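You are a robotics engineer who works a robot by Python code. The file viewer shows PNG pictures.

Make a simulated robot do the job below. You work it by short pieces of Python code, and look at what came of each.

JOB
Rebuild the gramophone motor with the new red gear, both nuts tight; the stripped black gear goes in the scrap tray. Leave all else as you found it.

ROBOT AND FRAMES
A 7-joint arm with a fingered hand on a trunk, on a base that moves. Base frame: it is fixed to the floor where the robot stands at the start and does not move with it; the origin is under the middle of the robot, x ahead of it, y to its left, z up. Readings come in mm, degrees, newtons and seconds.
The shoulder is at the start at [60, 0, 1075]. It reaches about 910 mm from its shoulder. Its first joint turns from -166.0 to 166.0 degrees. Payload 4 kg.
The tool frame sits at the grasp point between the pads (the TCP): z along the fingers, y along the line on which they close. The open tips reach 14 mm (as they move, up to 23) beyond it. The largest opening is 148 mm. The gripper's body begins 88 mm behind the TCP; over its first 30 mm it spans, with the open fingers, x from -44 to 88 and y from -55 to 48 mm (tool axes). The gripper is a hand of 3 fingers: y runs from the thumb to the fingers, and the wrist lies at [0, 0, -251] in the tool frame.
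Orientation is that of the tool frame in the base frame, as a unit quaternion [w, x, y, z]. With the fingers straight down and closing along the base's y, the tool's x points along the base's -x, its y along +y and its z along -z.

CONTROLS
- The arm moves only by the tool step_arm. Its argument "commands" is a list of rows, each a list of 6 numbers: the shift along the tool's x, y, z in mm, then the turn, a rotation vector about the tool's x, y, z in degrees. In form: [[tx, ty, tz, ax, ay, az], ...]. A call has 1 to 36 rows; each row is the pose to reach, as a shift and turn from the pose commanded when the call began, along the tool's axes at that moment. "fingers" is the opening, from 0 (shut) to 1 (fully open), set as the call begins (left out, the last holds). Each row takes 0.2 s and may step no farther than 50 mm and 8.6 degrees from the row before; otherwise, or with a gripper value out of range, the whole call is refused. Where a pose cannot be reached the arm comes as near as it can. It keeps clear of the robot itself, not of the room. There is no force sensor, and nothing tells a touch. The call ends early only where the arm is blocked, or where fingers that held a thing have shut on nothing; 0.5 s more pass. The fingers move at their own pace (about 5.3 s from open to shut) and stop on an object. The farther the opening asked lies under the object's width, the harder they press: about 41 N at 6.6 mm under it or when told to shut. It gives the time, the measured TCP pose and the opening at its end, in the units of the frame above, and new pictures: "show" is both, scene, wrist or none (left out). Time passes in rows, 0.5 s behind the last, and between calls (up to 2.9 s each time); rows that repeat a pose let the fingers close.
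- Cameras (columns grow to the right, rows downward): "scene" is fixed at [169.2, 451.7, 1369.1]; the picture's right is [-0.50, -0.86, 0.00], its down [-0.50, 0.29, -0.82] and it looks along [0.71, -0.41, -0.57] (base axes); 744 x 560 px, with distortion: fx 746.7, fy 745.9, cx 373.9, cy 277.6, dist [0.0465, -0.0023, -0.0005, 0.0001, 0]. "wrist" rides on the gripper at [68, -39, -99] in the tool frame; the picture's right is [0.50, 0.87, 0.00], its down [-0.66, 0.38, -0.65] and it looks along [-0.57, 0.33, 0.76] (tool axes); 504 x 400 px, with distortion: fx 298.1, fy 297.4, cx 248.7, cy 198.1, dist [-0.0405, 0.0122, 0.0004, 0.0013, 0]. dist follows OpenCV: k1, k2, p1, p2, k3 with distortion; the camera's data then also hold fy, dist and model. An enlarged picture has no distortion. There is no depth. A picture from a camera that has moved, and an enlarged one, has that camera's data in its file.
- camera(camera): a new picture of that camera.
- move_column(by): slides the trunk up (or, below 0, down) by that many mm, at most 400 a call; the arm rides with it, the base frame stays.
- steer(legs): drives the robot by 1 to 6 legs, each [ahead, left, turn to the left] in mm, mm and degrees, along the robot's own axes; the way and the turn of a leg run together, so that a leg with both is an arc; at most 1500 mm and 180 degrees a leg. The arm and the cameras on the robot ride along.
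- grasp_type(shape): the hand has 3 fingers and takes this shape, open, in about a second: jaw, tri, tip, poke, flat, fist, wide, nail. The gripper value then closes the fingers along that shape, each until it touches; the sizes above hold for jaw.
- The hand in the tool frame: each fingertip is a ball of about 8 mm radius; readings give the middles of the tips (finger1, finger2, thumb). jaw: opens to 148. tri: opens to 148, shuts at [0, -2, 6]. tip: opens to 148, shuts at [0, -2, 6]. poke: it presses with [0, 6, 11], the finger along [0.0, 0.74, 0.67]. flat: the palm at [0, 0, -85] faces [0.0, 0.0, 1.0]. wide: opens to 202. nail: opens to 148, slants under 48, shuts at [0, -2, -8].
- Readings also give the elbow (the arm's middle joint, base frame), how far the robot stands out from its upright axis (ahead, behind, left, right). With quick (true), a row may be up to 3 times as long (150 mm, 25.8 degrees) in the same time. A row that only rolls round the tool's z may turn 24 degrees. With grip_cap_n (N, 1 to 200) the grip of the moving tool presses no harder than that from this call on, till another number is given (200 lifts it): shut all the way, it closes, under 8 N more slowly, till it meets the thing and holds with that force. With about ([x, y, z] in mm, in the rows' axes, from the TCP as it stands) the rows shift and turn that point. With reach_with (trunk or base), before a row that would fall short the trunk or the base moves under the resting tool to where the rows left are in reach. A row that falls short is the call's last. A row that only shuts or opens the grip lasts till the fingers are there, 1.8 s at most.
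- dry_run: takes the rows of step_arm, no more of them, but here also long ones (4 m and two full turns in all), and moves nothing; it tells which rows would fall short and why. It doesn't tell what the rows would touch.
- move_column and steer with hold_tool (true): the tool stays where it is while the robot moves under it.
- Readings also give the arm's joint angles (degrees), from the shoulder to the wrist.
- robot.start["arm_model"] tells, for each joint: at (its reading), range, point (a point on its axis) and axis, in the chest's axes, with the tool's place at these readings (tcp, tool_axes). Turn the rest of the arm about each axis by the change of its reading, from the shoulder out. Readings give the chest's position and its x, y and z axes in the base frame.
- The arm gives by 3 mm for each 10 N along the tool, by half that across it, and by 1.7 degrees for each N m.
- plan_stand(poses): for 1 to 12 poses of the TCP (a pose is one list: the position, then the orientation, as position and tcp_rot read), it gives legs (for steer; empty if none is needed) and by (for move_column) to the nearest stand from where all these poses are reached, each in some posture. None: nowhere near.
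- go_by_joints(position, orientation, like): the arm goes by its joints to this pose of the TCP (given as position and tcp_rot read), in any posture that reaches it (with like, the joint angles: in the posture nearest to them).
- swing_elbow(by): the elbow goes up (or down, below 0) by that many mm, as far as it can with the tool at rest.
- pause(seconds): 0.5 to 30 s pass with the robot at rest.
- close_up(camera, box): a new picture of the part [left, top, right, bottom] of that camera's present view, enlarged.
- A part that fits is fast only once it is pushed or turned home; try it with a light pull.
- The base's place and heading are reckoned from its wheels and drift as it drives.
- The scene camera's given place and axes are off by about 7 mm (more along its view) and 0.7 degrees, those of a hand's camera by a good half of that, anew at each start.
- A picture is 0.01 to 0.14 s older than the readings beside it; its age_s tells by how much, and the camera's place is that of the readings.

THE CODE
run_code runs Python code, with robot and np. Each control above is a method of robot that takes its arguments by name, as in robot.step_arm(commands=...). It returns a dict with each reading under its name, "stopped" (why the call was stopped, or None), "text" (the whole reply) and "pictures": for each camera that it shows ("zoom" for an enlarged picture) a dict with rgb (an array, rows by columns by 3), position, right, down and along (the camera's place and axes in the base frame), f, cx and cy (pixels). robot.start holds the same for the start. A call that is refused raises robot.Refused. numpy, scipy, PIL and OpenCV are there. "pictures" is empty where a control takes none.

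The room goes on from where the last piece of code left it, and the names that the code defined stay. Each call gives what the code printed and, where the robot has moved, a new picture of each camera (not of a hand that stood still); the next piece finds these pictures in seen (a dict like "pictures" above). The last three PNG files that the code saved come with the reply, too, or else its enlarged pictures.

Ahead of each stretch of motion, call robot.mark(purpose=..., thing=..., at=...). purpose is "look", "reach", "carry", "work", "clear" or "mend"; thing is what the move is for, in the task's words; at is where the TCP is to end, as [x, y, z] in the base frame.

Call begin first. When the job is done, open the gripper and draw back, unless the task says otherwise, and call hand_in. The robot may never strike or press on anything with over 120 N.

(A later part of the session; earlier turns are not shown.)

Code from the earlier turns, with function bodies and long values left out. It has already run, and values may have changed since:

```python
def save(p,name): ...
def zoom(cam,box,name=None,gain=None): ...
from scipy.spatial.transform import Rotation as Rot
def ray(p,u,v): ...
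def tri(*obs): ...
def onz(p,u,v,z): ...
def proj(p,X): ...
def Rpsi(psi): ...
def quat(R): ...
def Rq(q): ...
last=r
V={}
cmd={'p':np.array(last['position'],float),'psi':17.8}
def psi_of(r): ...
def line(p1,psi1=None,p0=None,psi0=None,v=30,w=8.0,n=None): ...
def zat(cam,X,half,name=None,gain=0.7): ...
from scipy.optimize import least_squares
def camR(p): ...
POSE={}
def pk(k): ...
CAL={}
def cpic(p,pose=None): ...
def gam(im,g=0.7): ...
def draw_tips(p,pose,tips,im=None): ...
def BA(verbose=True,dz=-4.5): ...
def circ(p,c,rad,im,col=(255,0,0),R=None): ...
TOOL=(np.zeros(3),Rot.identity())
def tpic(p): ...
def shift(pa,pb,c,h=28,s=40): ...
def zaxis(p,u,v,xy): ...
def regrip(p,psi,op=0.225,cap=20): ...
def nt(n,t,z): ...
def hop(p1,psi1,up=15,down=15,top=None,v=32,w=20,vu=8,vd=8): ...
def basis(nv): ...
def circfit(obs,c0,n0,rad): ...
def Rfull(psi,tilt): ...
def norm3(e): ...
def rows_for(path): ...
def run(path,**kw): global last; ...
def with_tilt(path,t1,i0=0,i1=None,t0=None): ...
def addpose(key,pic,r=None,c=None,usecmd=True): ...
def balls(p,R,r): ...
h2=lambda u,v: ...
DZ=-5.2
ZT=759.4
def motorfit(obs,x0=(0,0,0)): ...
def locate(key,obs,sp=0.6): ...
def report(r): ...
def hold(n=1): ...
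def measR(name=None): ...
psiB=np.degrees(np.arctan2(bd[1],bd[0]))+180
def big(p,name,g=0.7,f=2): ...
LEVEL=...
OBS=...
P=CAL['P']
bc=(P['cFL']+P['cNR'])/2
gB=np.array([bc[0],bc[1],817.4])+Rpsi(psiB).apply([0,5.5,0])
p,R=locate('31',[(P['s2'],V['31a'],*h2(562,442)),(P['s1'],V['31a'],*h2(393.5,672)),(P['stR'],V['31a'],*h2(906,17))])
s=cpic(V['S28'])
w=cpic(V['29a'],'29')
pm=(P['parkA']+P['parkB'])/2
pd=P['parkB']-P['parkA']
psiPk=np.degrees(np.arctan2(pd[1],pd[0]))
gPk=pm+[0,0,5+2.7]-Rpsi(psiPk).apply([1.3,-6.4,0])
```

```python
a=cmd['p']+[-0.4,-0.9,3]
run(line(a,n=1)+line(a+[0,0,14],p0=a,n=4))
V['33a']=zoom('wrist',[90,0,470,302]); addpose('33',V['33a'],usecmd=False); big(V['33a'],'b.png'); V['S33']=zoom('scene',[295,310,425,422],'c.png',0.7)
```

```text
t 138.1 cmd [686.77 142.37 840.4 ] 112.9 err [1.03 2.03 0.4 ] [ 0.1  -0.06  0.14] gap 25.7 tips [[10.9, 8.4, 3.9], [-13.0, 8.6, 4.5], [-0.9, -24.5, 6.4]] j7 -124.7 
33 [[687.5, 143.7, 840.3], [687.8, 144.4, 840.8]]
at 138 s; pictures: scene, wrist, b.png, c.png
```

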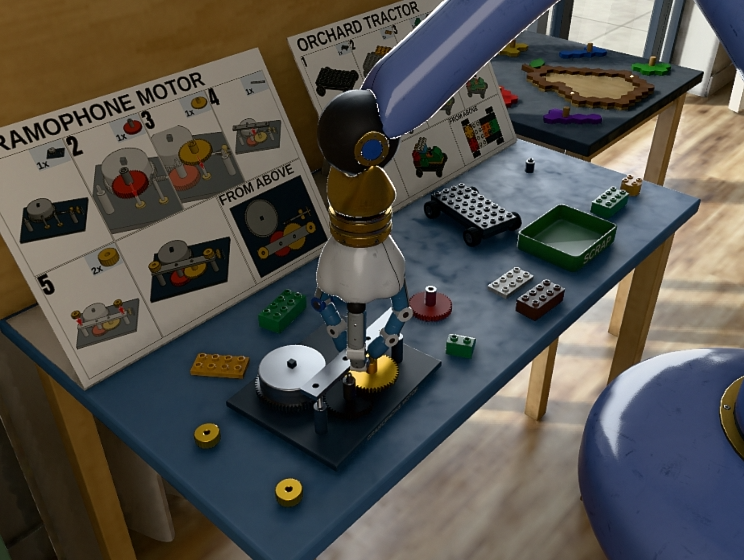

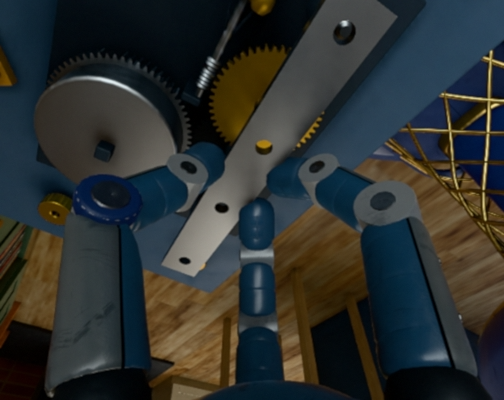

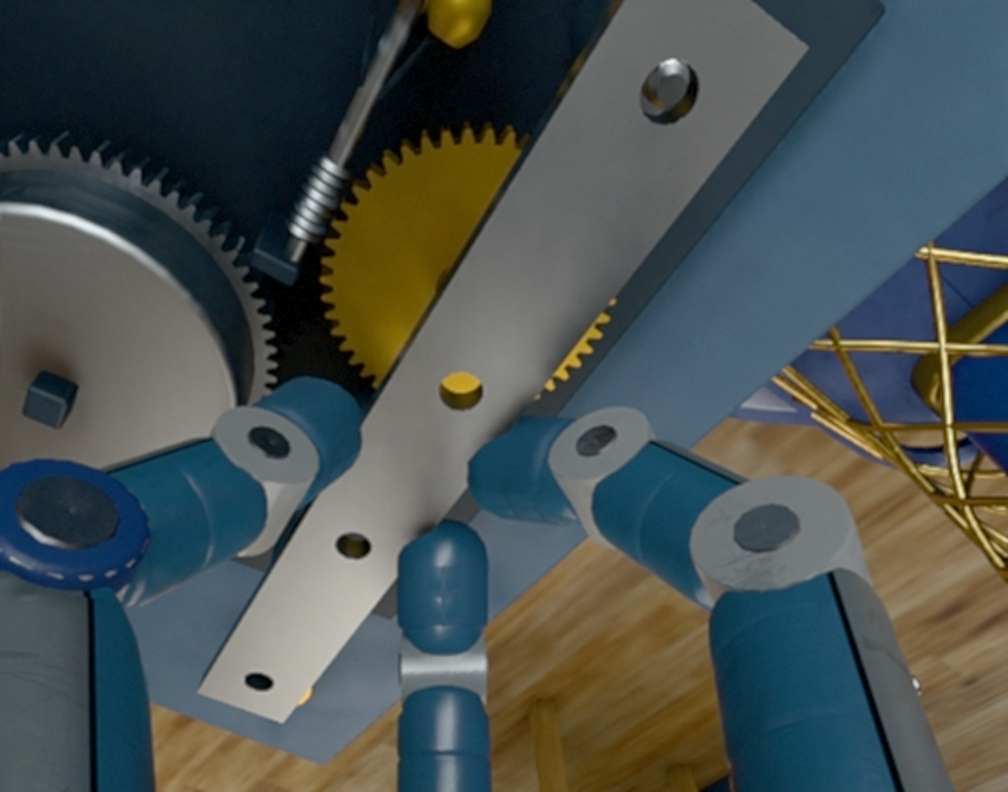

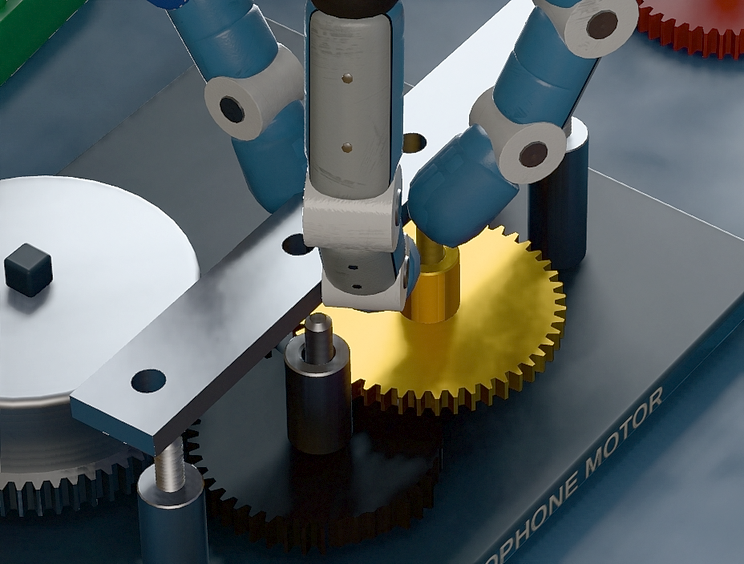

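```python
BM=dict(hL=[-69.9,0,0],h1=[-20,0,0],h2=[20,0,0],hR=[69.9,0,0],FL=[-82,-11,0],NL=[-82,11,0],NR=[82,11,0],FR=[82,-11,0])
def fitbridge(key,obs):
    p0,R0=POSE[key]
    def res(x):
        Rb=Rot.from_rotvec(x[3:6],degrees=True); ps=(p0+x[6:9],R0); out=[x[6:9]/0.5,[x[3]/3]]
        for n,k,u,v in obs:
            X=ps[0]+R0.apply(x[:3]+Rb.apply(BM[n])); out.append(proj(cpic(V[k],None if k[0]=='S' else ps),X)[0]-[u,v])
        return np.concatenate(out)
    s=least_squares(res,[0,-6,3,0,0,0,0,0,0]); print('bridge in tool',s.x,'res',s.fun[4:].round(1)); return s.x
xb=fitbridge('33',[('hR','33a',*h2(669,91)),('h2','33a',*h2(461,391)),('h1','33a',*h2(353,546)),('hL','33a',*h2(259,682)),('FL','33a',*h2(198,691)),('NL','33a',*h2(284,723)),('NR','33a',*h2(808,47)),('hL','S33',148.5,380),('FL','S33',70,396),('NL','S33',154,437)])
Rb=Rot.from_rotvec(xb[3:6],degrees=True)
Rt=Rpsi(psiPk)*Rb.inv()
def split(R,psi0):
    zt=R.apply([0,0,-1.]); ax=np.cross([0,0,1.],zt); n=np.linalg.norm(ax); tl=ax/max(n,1e-9)*np.degrees(np.arcsin(n))
    d=(Rot.from_rotvec(tl,degrees=True).inv()*R*Rpsi(psi0).inv()).as_rotvec(degrees=True)[2]; return psi0+d,tl
ps_,tl_=split(Rt,psiPk); gPk=pm+[0,0,5.2]-Rt.apply(xb[:3]); print(ps_,tl_,gPk)
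```

```text
bridge in tool [ 1.24 -8.73  3.63 -2.63  1.24 -0.59 -0.11  0.35 -0.24] res [-0.4  1.  -0.2  0.3  0.3 -0.1  0.4 -0.6 -0.1  0.5 -0.2 -0.7  0.1 -0.6  1.   0.9 -0.1 -0.5 -0.6 -0.7]
20.195951662294107 [-2.03 -2.08  0.  ] [665.46 303.32 782.79]
at 138 s; pictures: none, as the robot has not moved
```

```python
Rb=Rot.from_rotvec([-1.3,xb[4],xb[5]],degrees=True); Rt=Rpsi(psiPk)*Rb.inv(); ps_,tl_=split(Rt,psiPk); gPk=pm+[0,0,5.0]-Rt.apply(xb[:3])
cmd['p']=cmd['p']+[0.4,1.2,0]
run(with_tilt(hop(gPk+[0,0,5],ps_,up=0,down=42,top=870,w=7,vd=14),tl_,0,-3))
V['34a']=zoom('wrist',[90,0,470,302]); addpose('34',V['34a'],usecmd=False); big(V['34a'],'b.png'); V['S34']=zoom('scene',[170,405,330,526],'c.png',0.7)
```

```text
t 142.0 cmd [665.48 303.24 787.8 ] 20.2 err [0.02 0.46 2.  ] [ 0.03 -0.03 -0.16] gap 25.6 tips [[7.8, 7.3, 3.3], [-11.6, 7.8, 2.8], [-0.9, -24.5, 6.4]] j7 -29.9 
34 [[665.7, 304.3, 789.1], [665.5, 303.7, 789.8]]
at 142 s; pictures: scene, wrist, b.png, c.png
```

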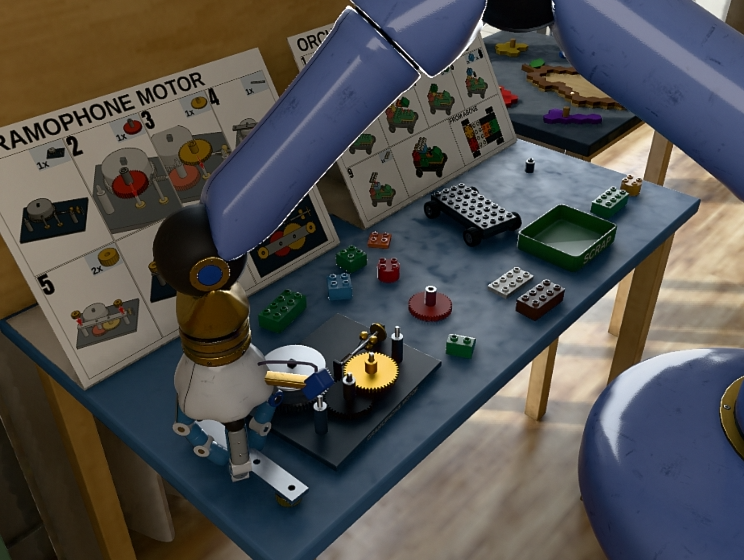

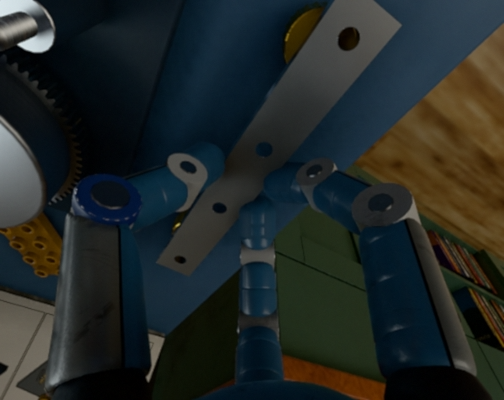

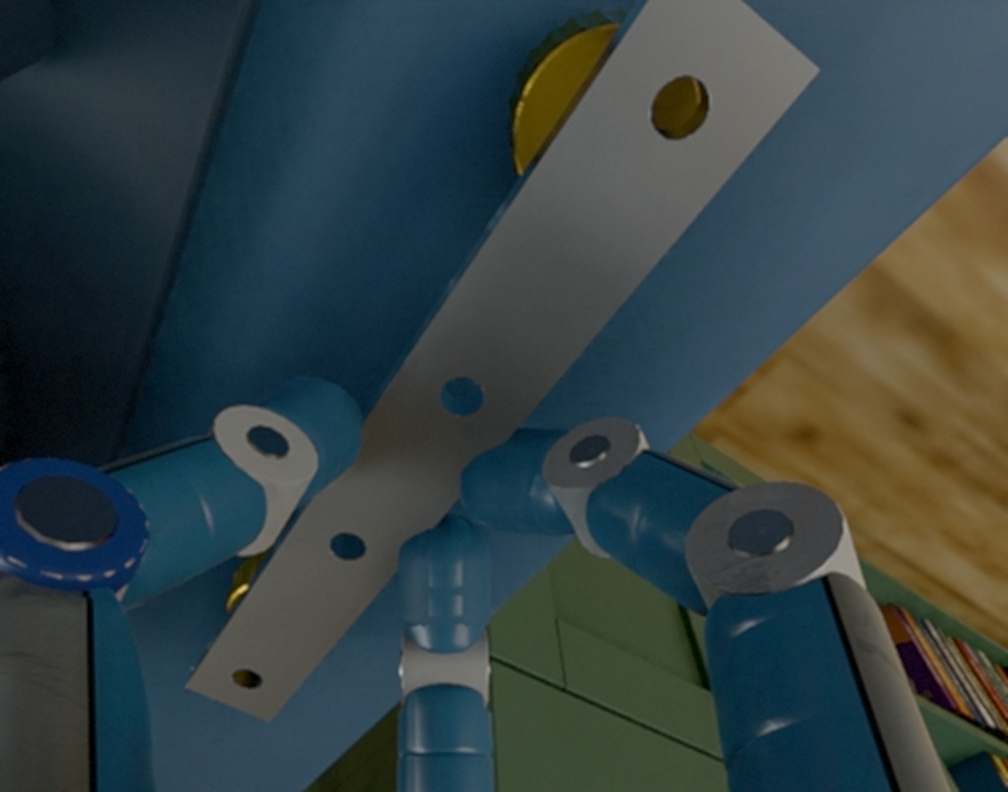

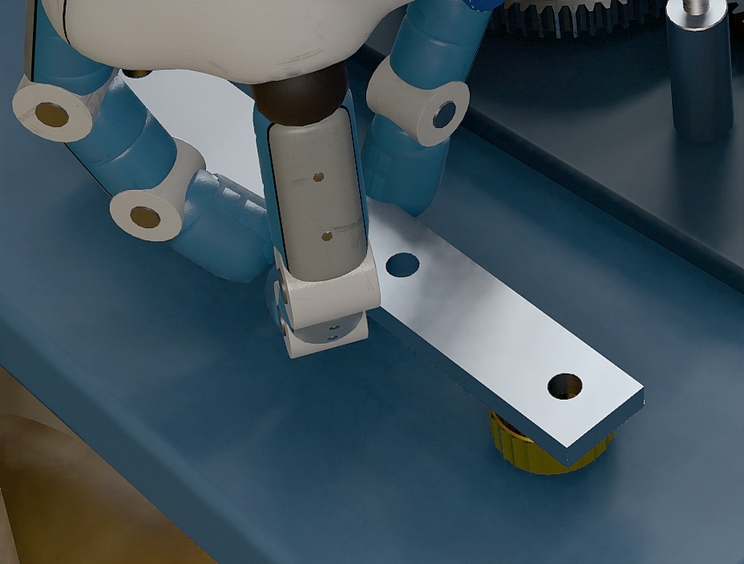

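```python
def fitbridge(key,obs,sr=20):
    p0,R0=POSE[key]
    def res(x):
        Rb=Rot.from_rotvec(x[3:6],degrees=True); ps=(p0+x[6:9],R0); out=[x[6:9]/0.5,[x[3]/sr]]
        for n,k,u,v in obs:
            X=ps[0]+R0.apply(x[:3]+Rb.apply(BM[n])); out.append(proj(cpic(V[k],None if k[0]=='S' else ps),X)[0]-[u,v])
        return np.concatenate(out)
    s=least_squares(res,[0,-6,3,0,0,0,0,0,0]); x=s.x; print('bridge in tool',x,'res',s.fun[4:].round(1))
    Wd={n:p0+x[6:9]+R0.apply(x[:3]+Rot.from_rotvec(x[3:6],degrees=True).apply(BM[n])) for n in BM}; return x,Wd
xb,Wd=fitbridge('34',[('hR','34a',*h2(680,107)),('h2','34a',*h2(461.5,396)),('h1','34a',*h2(348,546)),('hL','34a',*h2(247,678.5)),('FL','34a',*h2(186,686)),('NL','34a',*h2(269,721)),('NR','34a',*h2(820,70)),('hR','S34',565,386),('h2','S34',402,264.5),('FR','S34',643,386),('NR','S34',566,448)])
c=(Wd['hL']+Wd['hR'])/2; print(c,Wd['hL'],Wd['hR'],pm)
Wn=zoom('wrist',[90,0,470,302]); print(shift(V['34a'],Wn,(340,54),25))
d=pm+[0,0,5.8]-c; print(d); assert np.linalg.norm(d)<12
run(line(cmd['p']+d,n=3))
save(gam(zoom('scene',[170,405,330,526])['rgb']),'a.png')
robot.mark(purpose='clear',thing='bridge',at=list(cmd['p']+[0,0,40]))
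run(hold(1),fingers=0.34)
V['35a']=zoom('wrist',[90,0,470,302]); addpose('35',V['35a'],usecmd=False); big(V['35a'],'b.png'); V['S35']=zoom('scene',[170,405,330,526],'c.png',0.7)
```

```text
bridge in tool [ 0.65 -8.88  3.66 -4.92  1.24  1.6   0.07  0.34 -0.05] res [-0.   0.9  0.2 -0.   0.  -0.1  0.3 -0.2 -0.4  0.1  0.2 -0.1 -0.1 -0.5 -0.8 -0.1  0.3 -0.3  0.3  0.3  0.5 -0. ]
[668.19 295.75 785.94] [734.47 317.94 785.99] [601.91 273.56 785.89] [667.43 294.57 774.34]
(array([-0., -0.]), 1.0)
[-0.76 -1.18 -5.8 ]
t 142.7 cmd [664.73 302.06 782.  ] 20.2 err [-0.33  0.14  2.  ] [ 0.05 -0.15 -0.03] gap 25.4 tips [[8.3, 8.2, 3.7], [-11.6, 7.8, 2.8], [-0.9, -24.5, 6.4]] j7 -29.6 
t 144.1 cmd [664.73 302.06 782.  ] 20.2 err [-0.33  0.74  2.1 ] [ 0.05 -0.15 -0.16] gap 51.2 tips [[29.3, 17.1, 6.0], [-27.6, 16.4, 5.9], [-0.2, -32.7, 5.3]] j7 -29.5 
35 [[665.0, 301.9, 782.2], [664.4, 302.8, 784.1]]
at 144 s; pictures: scene, wrist, a.png, b.png, c.png
```

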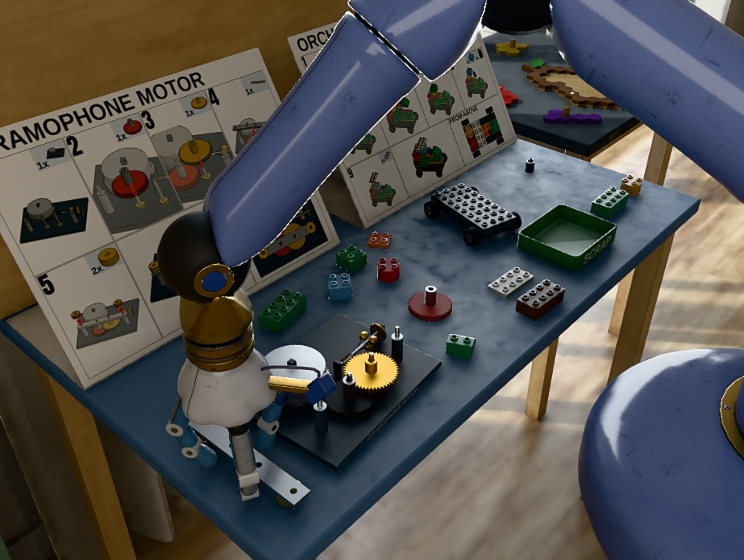

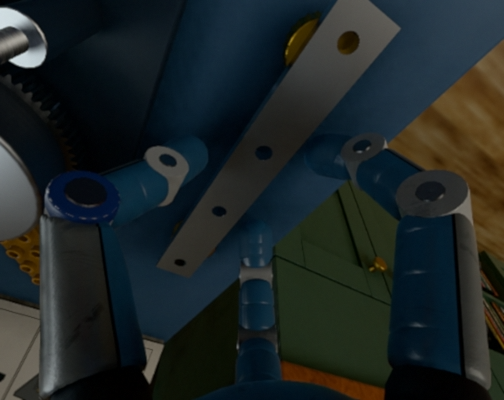

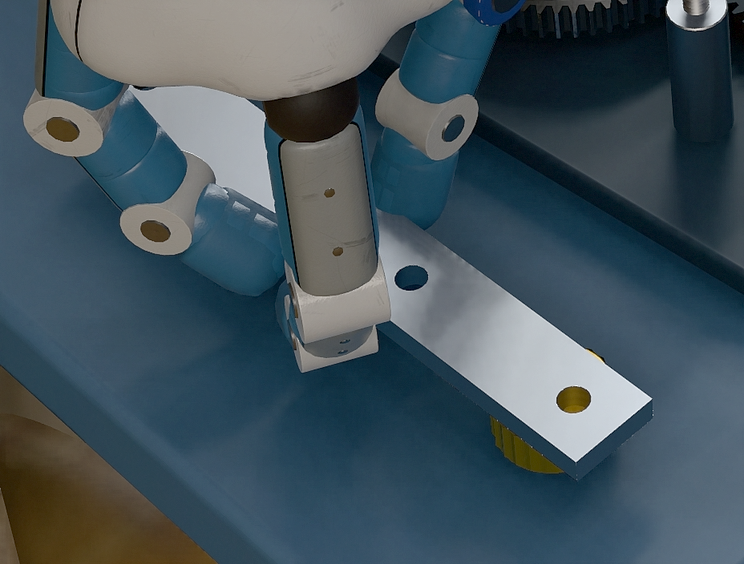

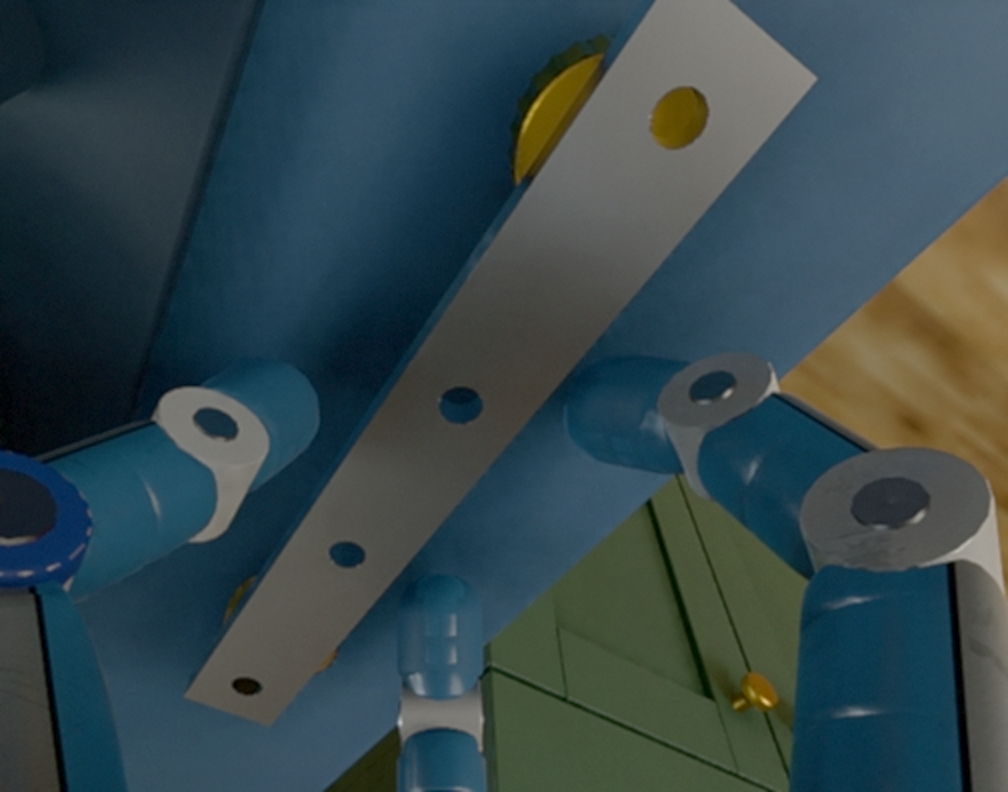

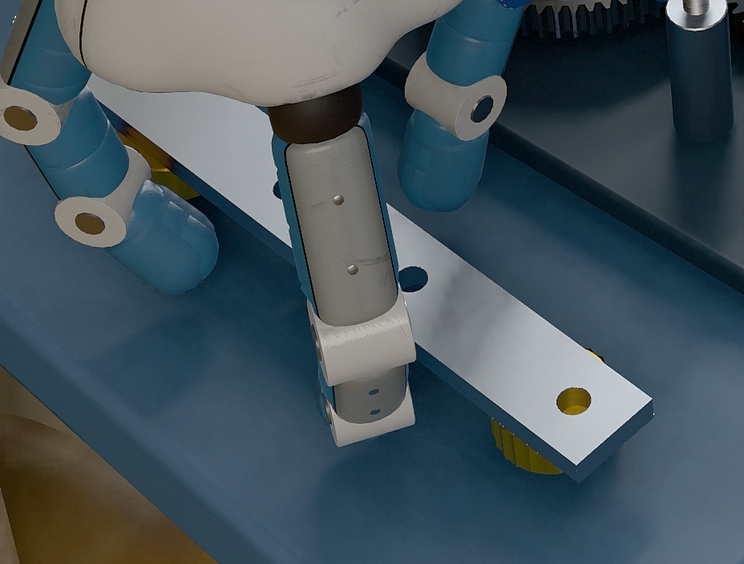

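```python
V['S36']=zoom('scene',[305,335,429,429]); big(V['S36'],'a.png',0.5)
V['S36b']=zoom('scene',[380,260,504,354]); big(V['S36b'],'b.png',0.6)
V['S36c']=zoom('scene',[400,190,640,370],'c.png',0.7)
```

```text
at 144 s; pictures: a.png, b.png, c.png
```

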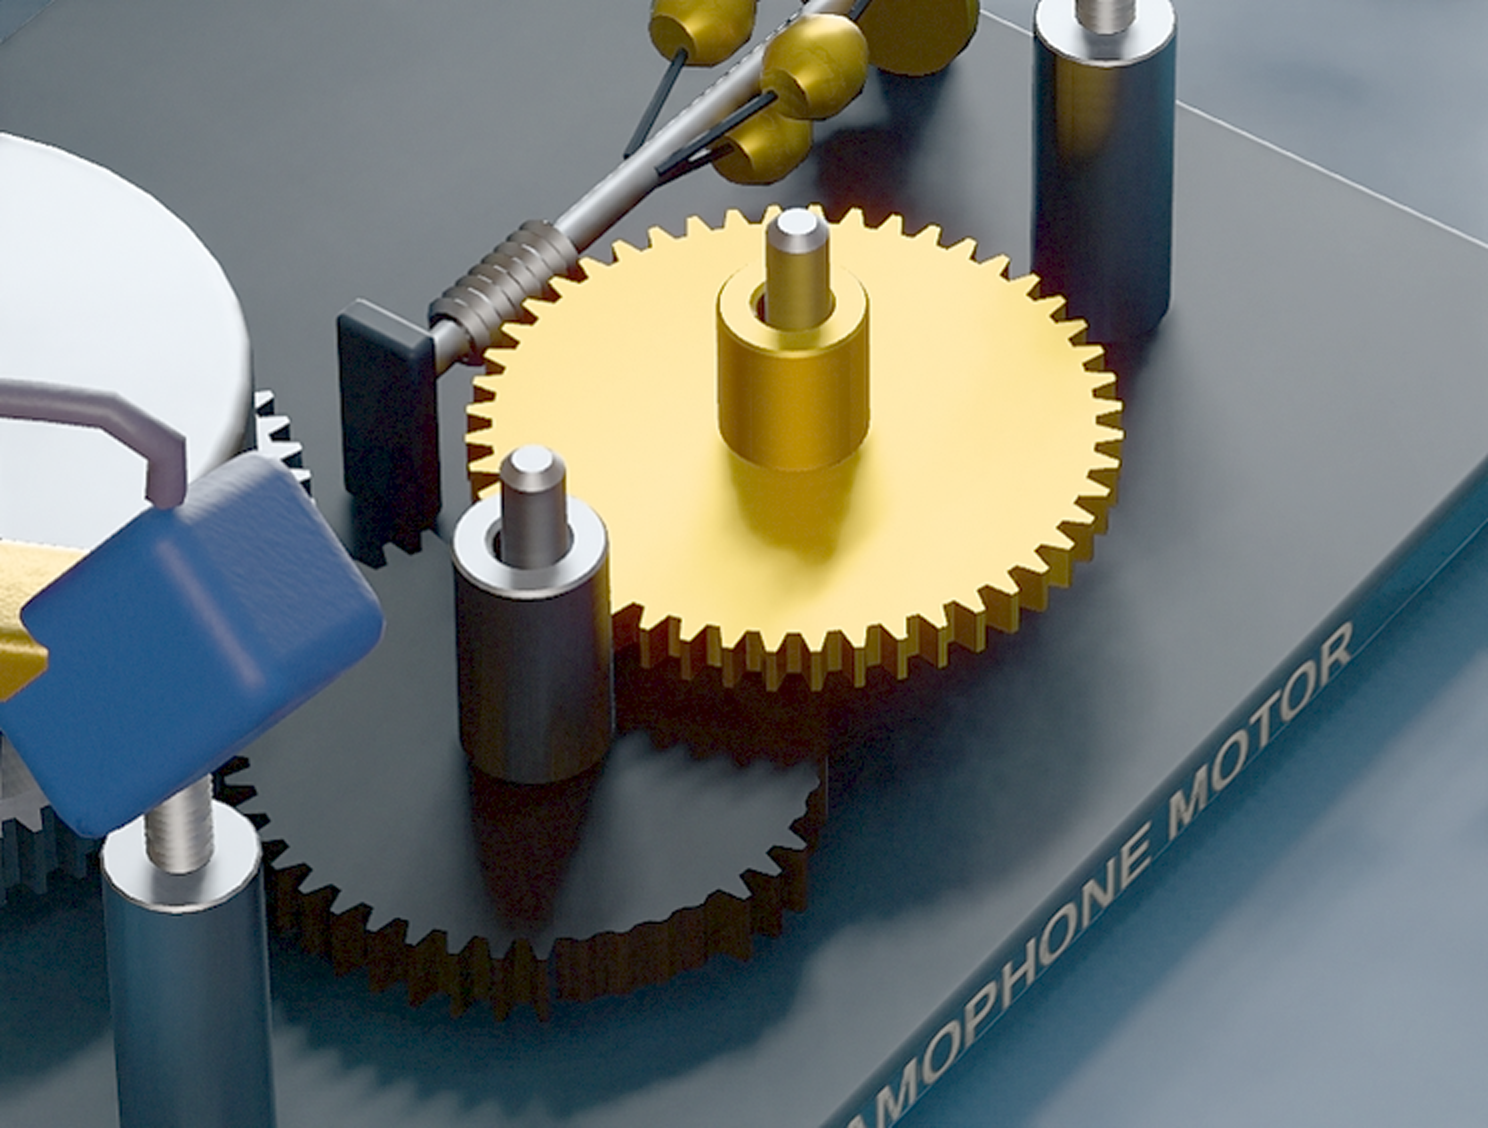

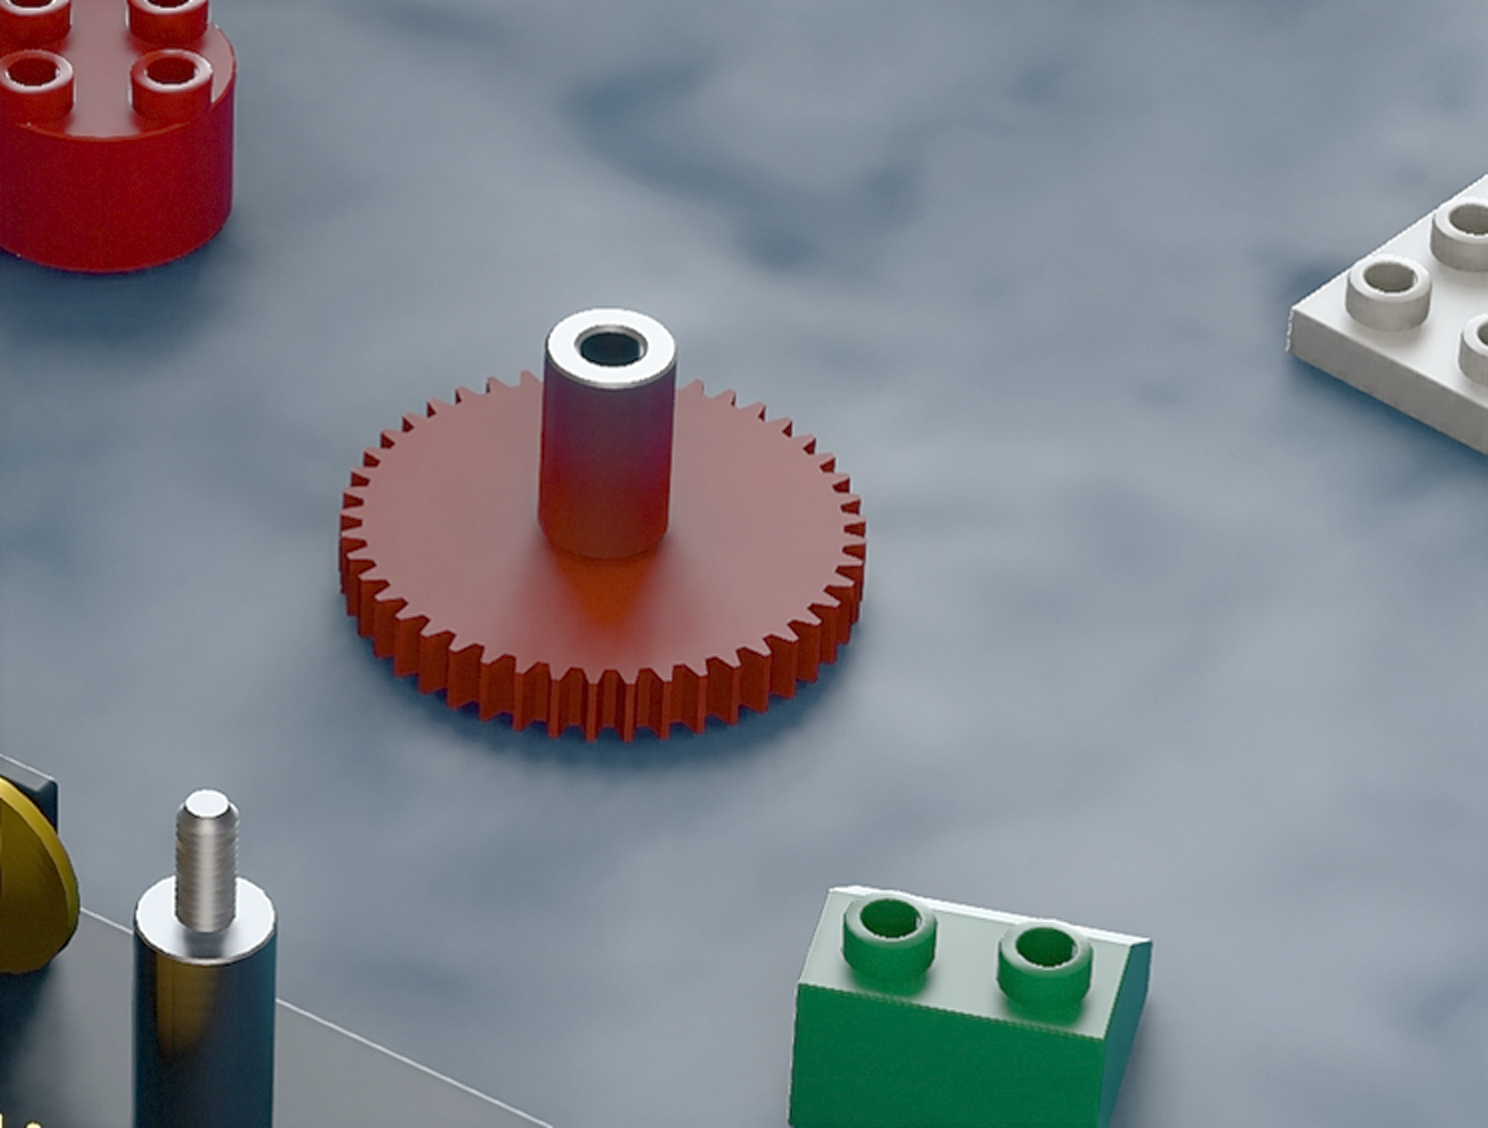

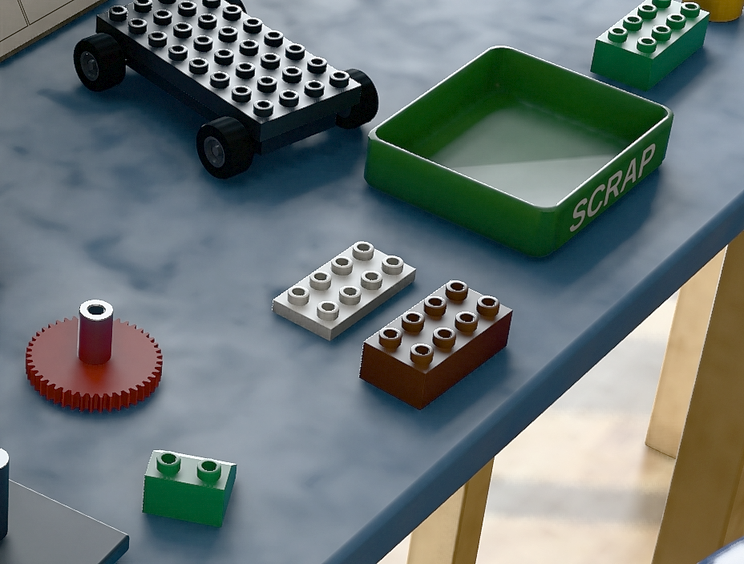

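```python
s=cpic(V['S36']); sb=cpic(V['S36b']); sc3=cpic(V['S36c'])
print('s2 top',zaxis(s,*h2(796,221),P['s2']),'hub2',zaxis(s,*h2(792,302),P['s2']),'disc2',zaxis(s,*h2(794,420),P['s2']))
print('s1 top',zaxis(s,*h2(533,460),P['s1']),'hub1',zaxis(s,*h2(529.5,544),P['s1']),'disc1',zaxis(s,*h2(535,728),P['s1']))
print('pillarL',zaxis(s,*h2(181,851),P['stL']),'pillarR',zaxis(sb,*h2(205,915),P['stR']))
red=onz(sb,*h2(611,346),ZT+32); print('red',red,P['red'],zaxis(sb,*h2(603,520),red),zaxis(sb,*h2(602,580),red))
print('rad brass',np.linalg.norm(onz(s,*h2(466,430),793)-onz(s,*h2(1125,430),793))/2,'hub',np.linalg.norm(onz(s,*h2(716,310),807)-onz(s,*h2(870,310),807))/2,'red',np.linalg.norm(onz(sb,*h2(340,525),767)-onz(sb,*h2(867,535),767))/2)
for uv in [(365,180),(542,257),(661,165)]: print('tray',onz(sc3,*uv,ZT))
for z in(785,789): print([onz(sc3,*uv,z) for uv in [(368,134),(548,209),(674,108),(497,45)]],onz(sc3,522,122,z))
for n,uvs in dict(green=[(143,512),(220,528),(236,490)],white=[(272,314),(331,341)],brown=[(360,377),(420,409)],edge=[(345,540),(500,415)]).items(): print(n,[onz(sc3,*uv,ZT)[:2] for uv in uvs])
print(onz(sc3,295,425,ZT),onz(sc3,215,270,ZT))
```

```text
s2 top [699.88 126.25 817.38] hub2 [700.11 126.66 807.38] disc2 [700.09 126.62 792.53]
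s1 top [684.2  162.99 817.17] hub1 [684.48 163.52 806.93] disc1 [684.53 163.61 783.89]
pillarL [664.81 209.13 808.43] pillarR [718.93  80.35 808.85]
red [795.71 -20.19 791.4 ] [796.31 -20.49 790.85] [795.72 -20.18 767.59] [795.61 -20.34 759.24]
rad brass 31.135449254688282 hub 7.215035887436972 red 29.05491602565879
tray [ 851.91 -215.14  759.4 ]
tray [ 759.84 -242.42  759.4 ]
tray [ 788.28 -345.45  759.4 ]
[array([ 852.88, -214.38,  785.  ]), array([ 761.14, -242.21,  785.  ]), array([ 795.14, -354.72,  785.  ]), array([ 885.2 , -323.98,  785.  ])] [ 823.31 -283.79  785.  ]
[array([ 848.07, -209.87,  789.  ]), array([ 756.96, -237.52,  789.  ]), array([ 790.73, -349.25,  789.  ]), array([ 880.17, -318.72,  789.  ])] [ 818.7 -278.8  789. ]
green [array([709.45,  14.59]), array([686.11,  -5.72]), array([701.18, -24.85])]
white [array([ 788.49, -110.34]), array([ 759.46, -119.99])]
brown [array([ 733.07, -114.39]), array([ 703.13, -121.78])]
edge [array([655.38, -43.07]), array([ 682.89, -147.53])]
[721.67 -70.64 759.4 ] [ 828.71 -109.05  759.4 ]
at 144 s; pictures: none, as the robot has not moved
```

```python
psiG=52.9
g2=np.array([P['s2'][0],P['s2'][1],809.2])
robot.mark(purpose='reach',thing='brass gear',at=list(g2))
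run(line(cmd['p']+[0,0,18],n=1))
run(with_tilt(hop(g2+[0.5,0.7,0],psiG,up=35,down=35,top=880,w=7,vu=20,vd=10),np.zeros(3),1,6),fingers=0.19)
V['37a']=zoom('wrist',[150,80,360,247]); addpose('37',V['37a'],usecmd=False); big(V['37a'],'a.png'); V['S37']=zoom('scene',[305,320,429,414],'b.png',0.7)
print(proj(cpic(V['37a'],'37'),[P['s2'],P['s1']])*2+.5)
```

```text
t 144.8 cmd [664.73 302.06 800.  ] 20.2 err [ 1.47 -0.76  0.1 ] [ 0.05 -0.15 -0.16] gap 51.0 tips [[29.3, 17.1, 6.0], [-29.1, 16.9, 6.1], [-0.2, -32.7, 5.3]] j7 -30.5 
t 148.2 cmd [700.31 126.83 809.2 ] 52.9 err [-0.01  0.77  1.7 ] [-0.31  0.36 -0.44] gap 28.3 tips [[18.9, 10.5, 6.2], [-18.6, 10.7, 5.8], [-0.5, -22.1, 6.0]] j7 -72.7 
37 [[699.1, 125.5, 810.5], [700.3, 127.6, 810.9]]
[[510.02 584.78]
 [688.86 817.27]]
at 148 s; pictures: scene, wrist, a.png, b.png
```

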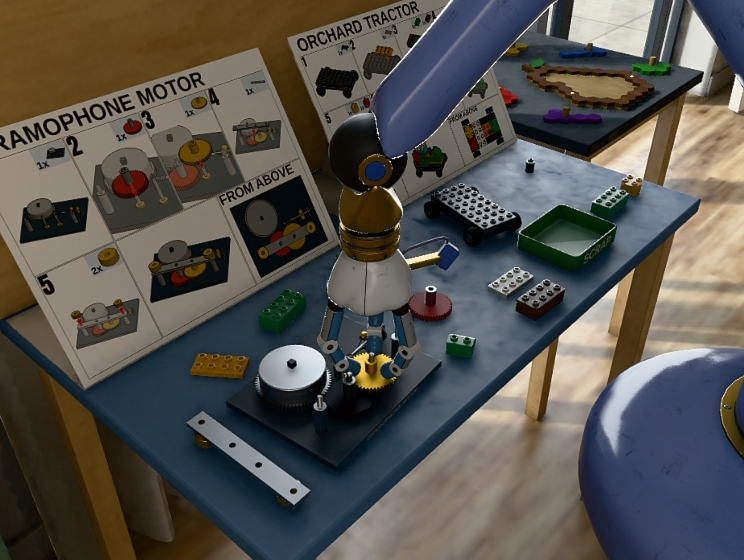

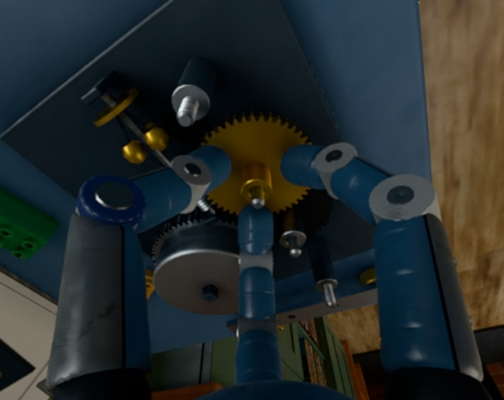

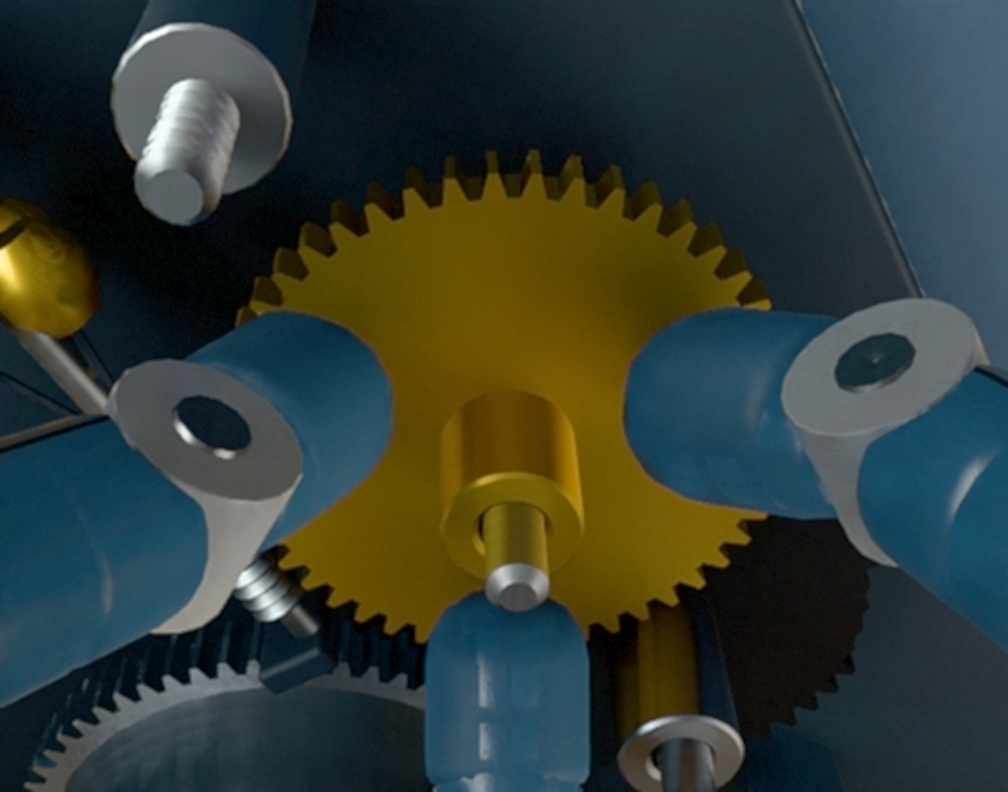

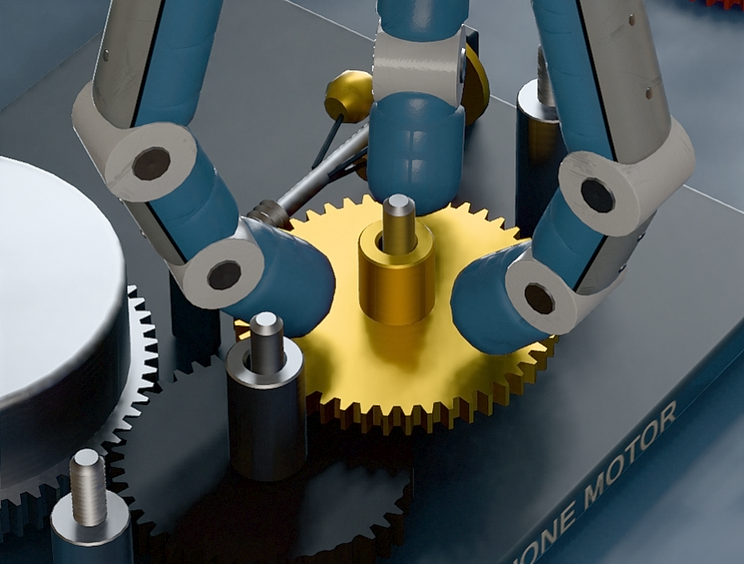

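```python
p,R=locate('37',[(P['s2'],V['37a'],*h2(519,596)),(P['stR'],V['37a'],*h2(176,197))])
d=g2+[0,0,-0.4]-p; print(d)
run(line(cmd['p']+d,n=1)+[(cmd['p']+d,cmd['psi'])]*2,fingers=0,grip_cap_n=6)
V['38a']=zoom('wrist',[150,80,360,247]); addpose('38',V['38a'],usecmd=False); big(V['38a'],'a.png')
gPark=np.array([730,-67,ZT+32.3+1.5])
robot.mark(purpose='carry',thing='brass gear',at=list(gPark))
run(line(cmd['p']+[0,0,16],n=4))
V['39a']=zoom('wrist',[150,80,360,247]); addpose('39',V['39a'],usecmd=False); big(V['39a'],'b.png'); V['S39']=zoom('scene',[305,320,429,414],'c.png',0.6)
```

```text
locate 37 [700.24 126.02 809.72] corr [ 0.53 -0.51 -0.96  0.01 -0.   -0.03] res [-1.2 -0.5  0.7 -0. ] off [-0.07 -0.8   0.52]
[-0.43  0.1  -0.92]
t 149.3 cmd [699.87 126.93 808.28] 52.9 err [-0.17 -0.53  2.22] [-0.31  0.36 -0.44] gap 10.5 tips [[11.0, 5.9, 5.8], [-11.2, 7.2, 5.6], [0.4, -12.9, 5.5]] j7 -72.6 
38 [[698.9, 126.0, 807.9], [699.7, 126.4, 810.5]]
t 150.5 cmd [699.87 126.93 824.28] 52.9 err [-1.87 -1.83  1.22] [-0.31  0.36 -0.44] gap 10.6 tips [[11.0, 5.9, 5.8], [-12.1, 6.5, 5.6], [0.4, -12.9, 5.5]] j7 -73.8 
39 [[698.2, 125.7, 824.5], [698.0, 125.1, 825.5]]
at 151 s; pictures: scene, wrist, a.png, b.png, c.png
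```

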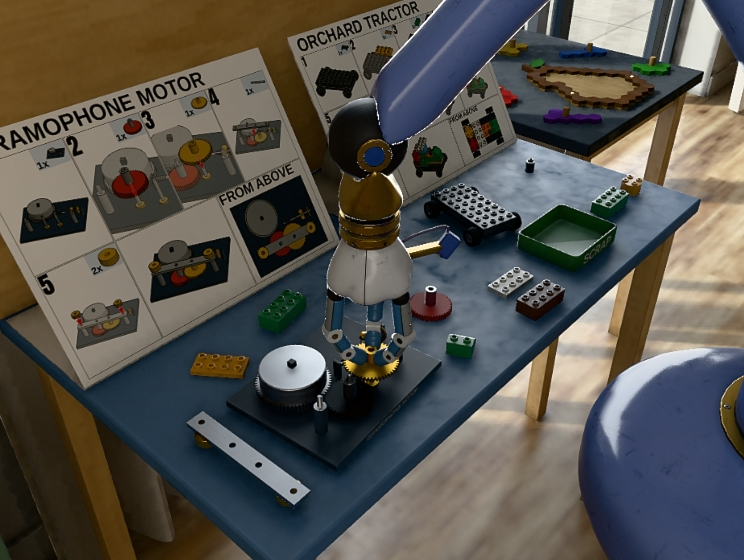

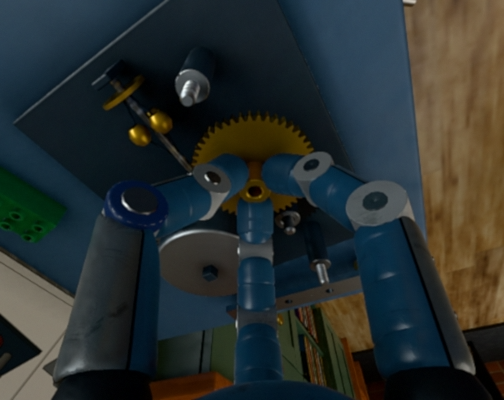

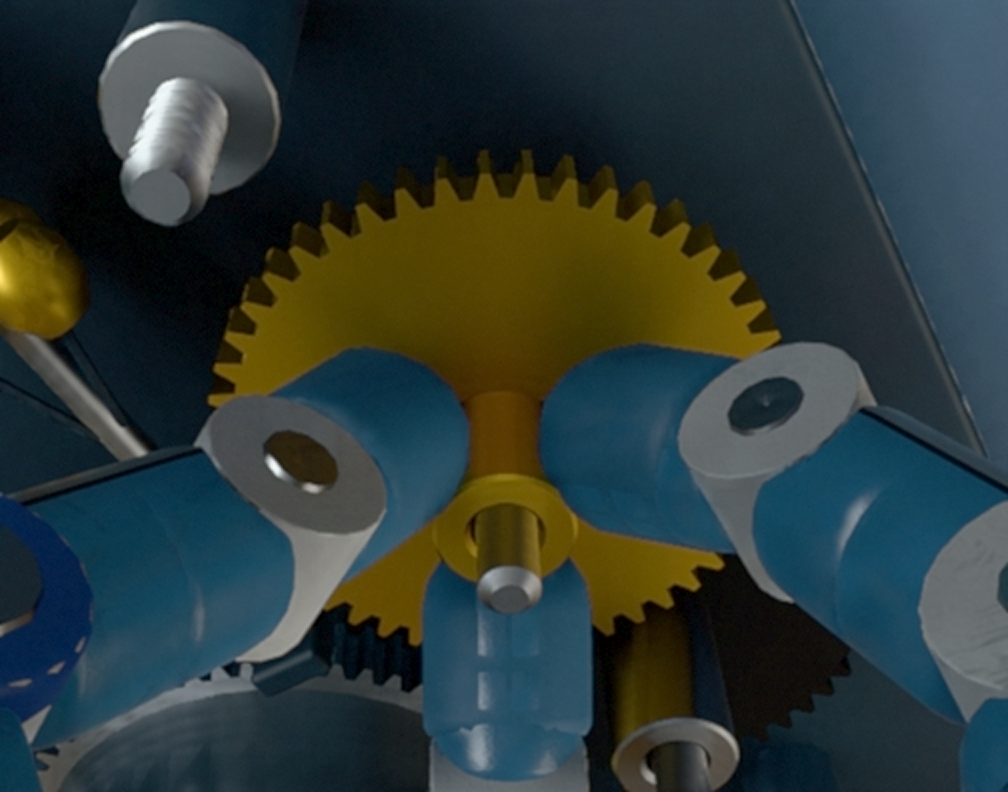

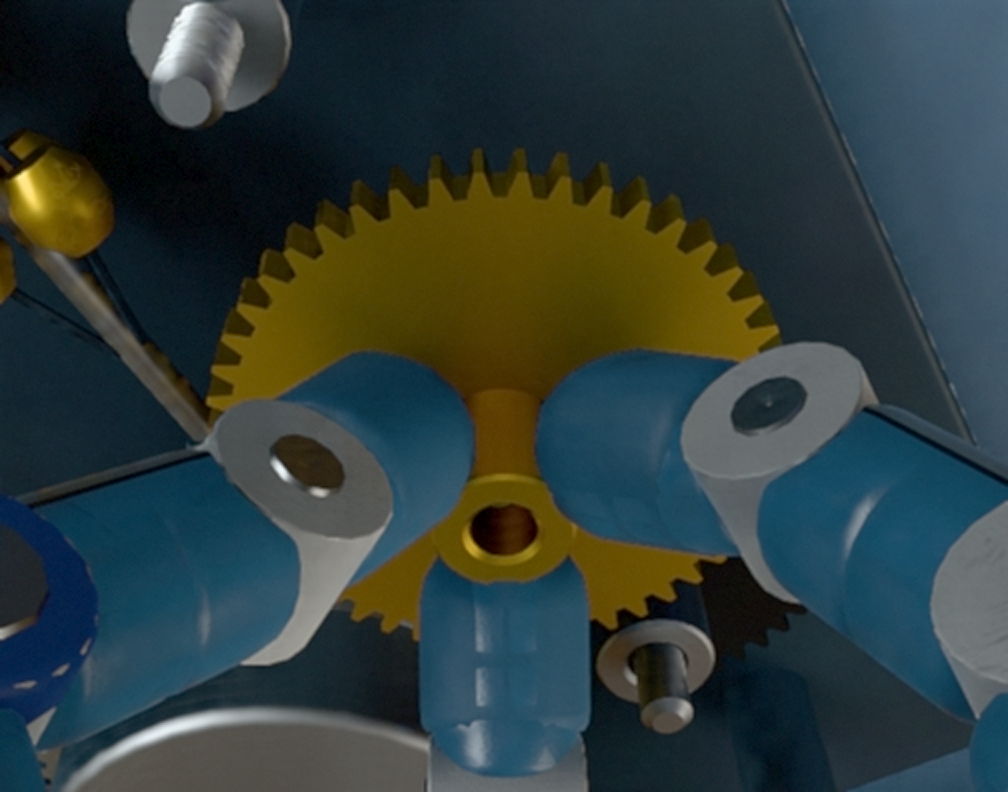

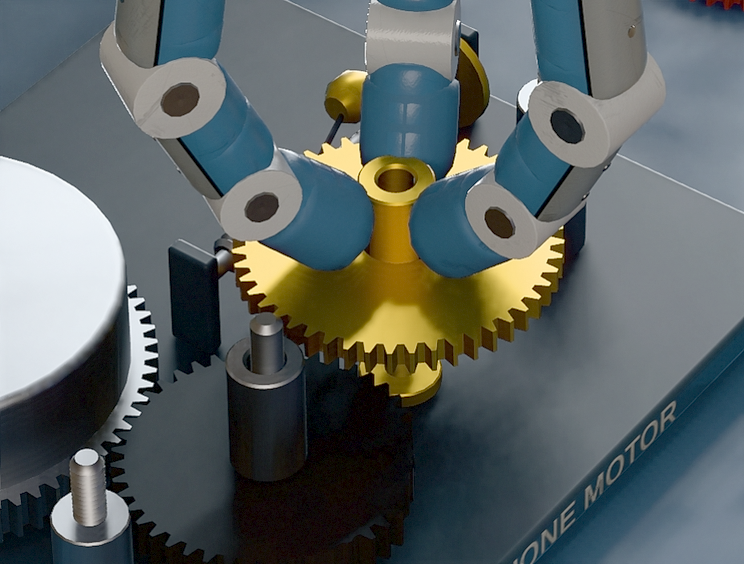

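```python
print('collar',zaxis(cpic(V['S39']),403,370,P['s2']))
cmd['tilt']=np.array([-0.15,0.15,0]); cmd['psi']-=0.25; cmd['p']=cmd['p']+[-0.6,-0.9,0.4]
run(with_tilt(hop(gPark,psiG,up=42,down=45,top=880,w=7,vu=8.5,vd=9),np.zeros(3),5,8))
V['40a']=zoom('wrist',[150,80,360,247]); addpose('40',V['40a'],usecmd=False); big(V['40a'],'b.png'); V['S40']=zat('scene',gPark-[0,0,12],62,'c.png',0.6)
print(shift(V['39a'],V['40a'],(252,264),25),shift(V['39a'],V['40a'],(250,92),25,8))
```

```text
collar [699.58 125.74 774.4 ]
t 154.6 cmd [730.  -67.  793.2] 52.9 err [ 1.5  0.2 -0.8] [ 0.1   0.05 -0.03] gap 10.5 tips [[11.0, 5.9, 5.8], [-11.7, 6.1, 5.1], [0.4, -12.9, 5.5]] j7 -95.9 
40 [[730.1, -66.5, 792.2], [731.5, -66.8, 792.4]]
(array([0.08, 2.64]), 0.93) (array([-0.29,  2.17]), 0.97)
at 155 s; pictures: scene, wrist, b.png, c.png
```

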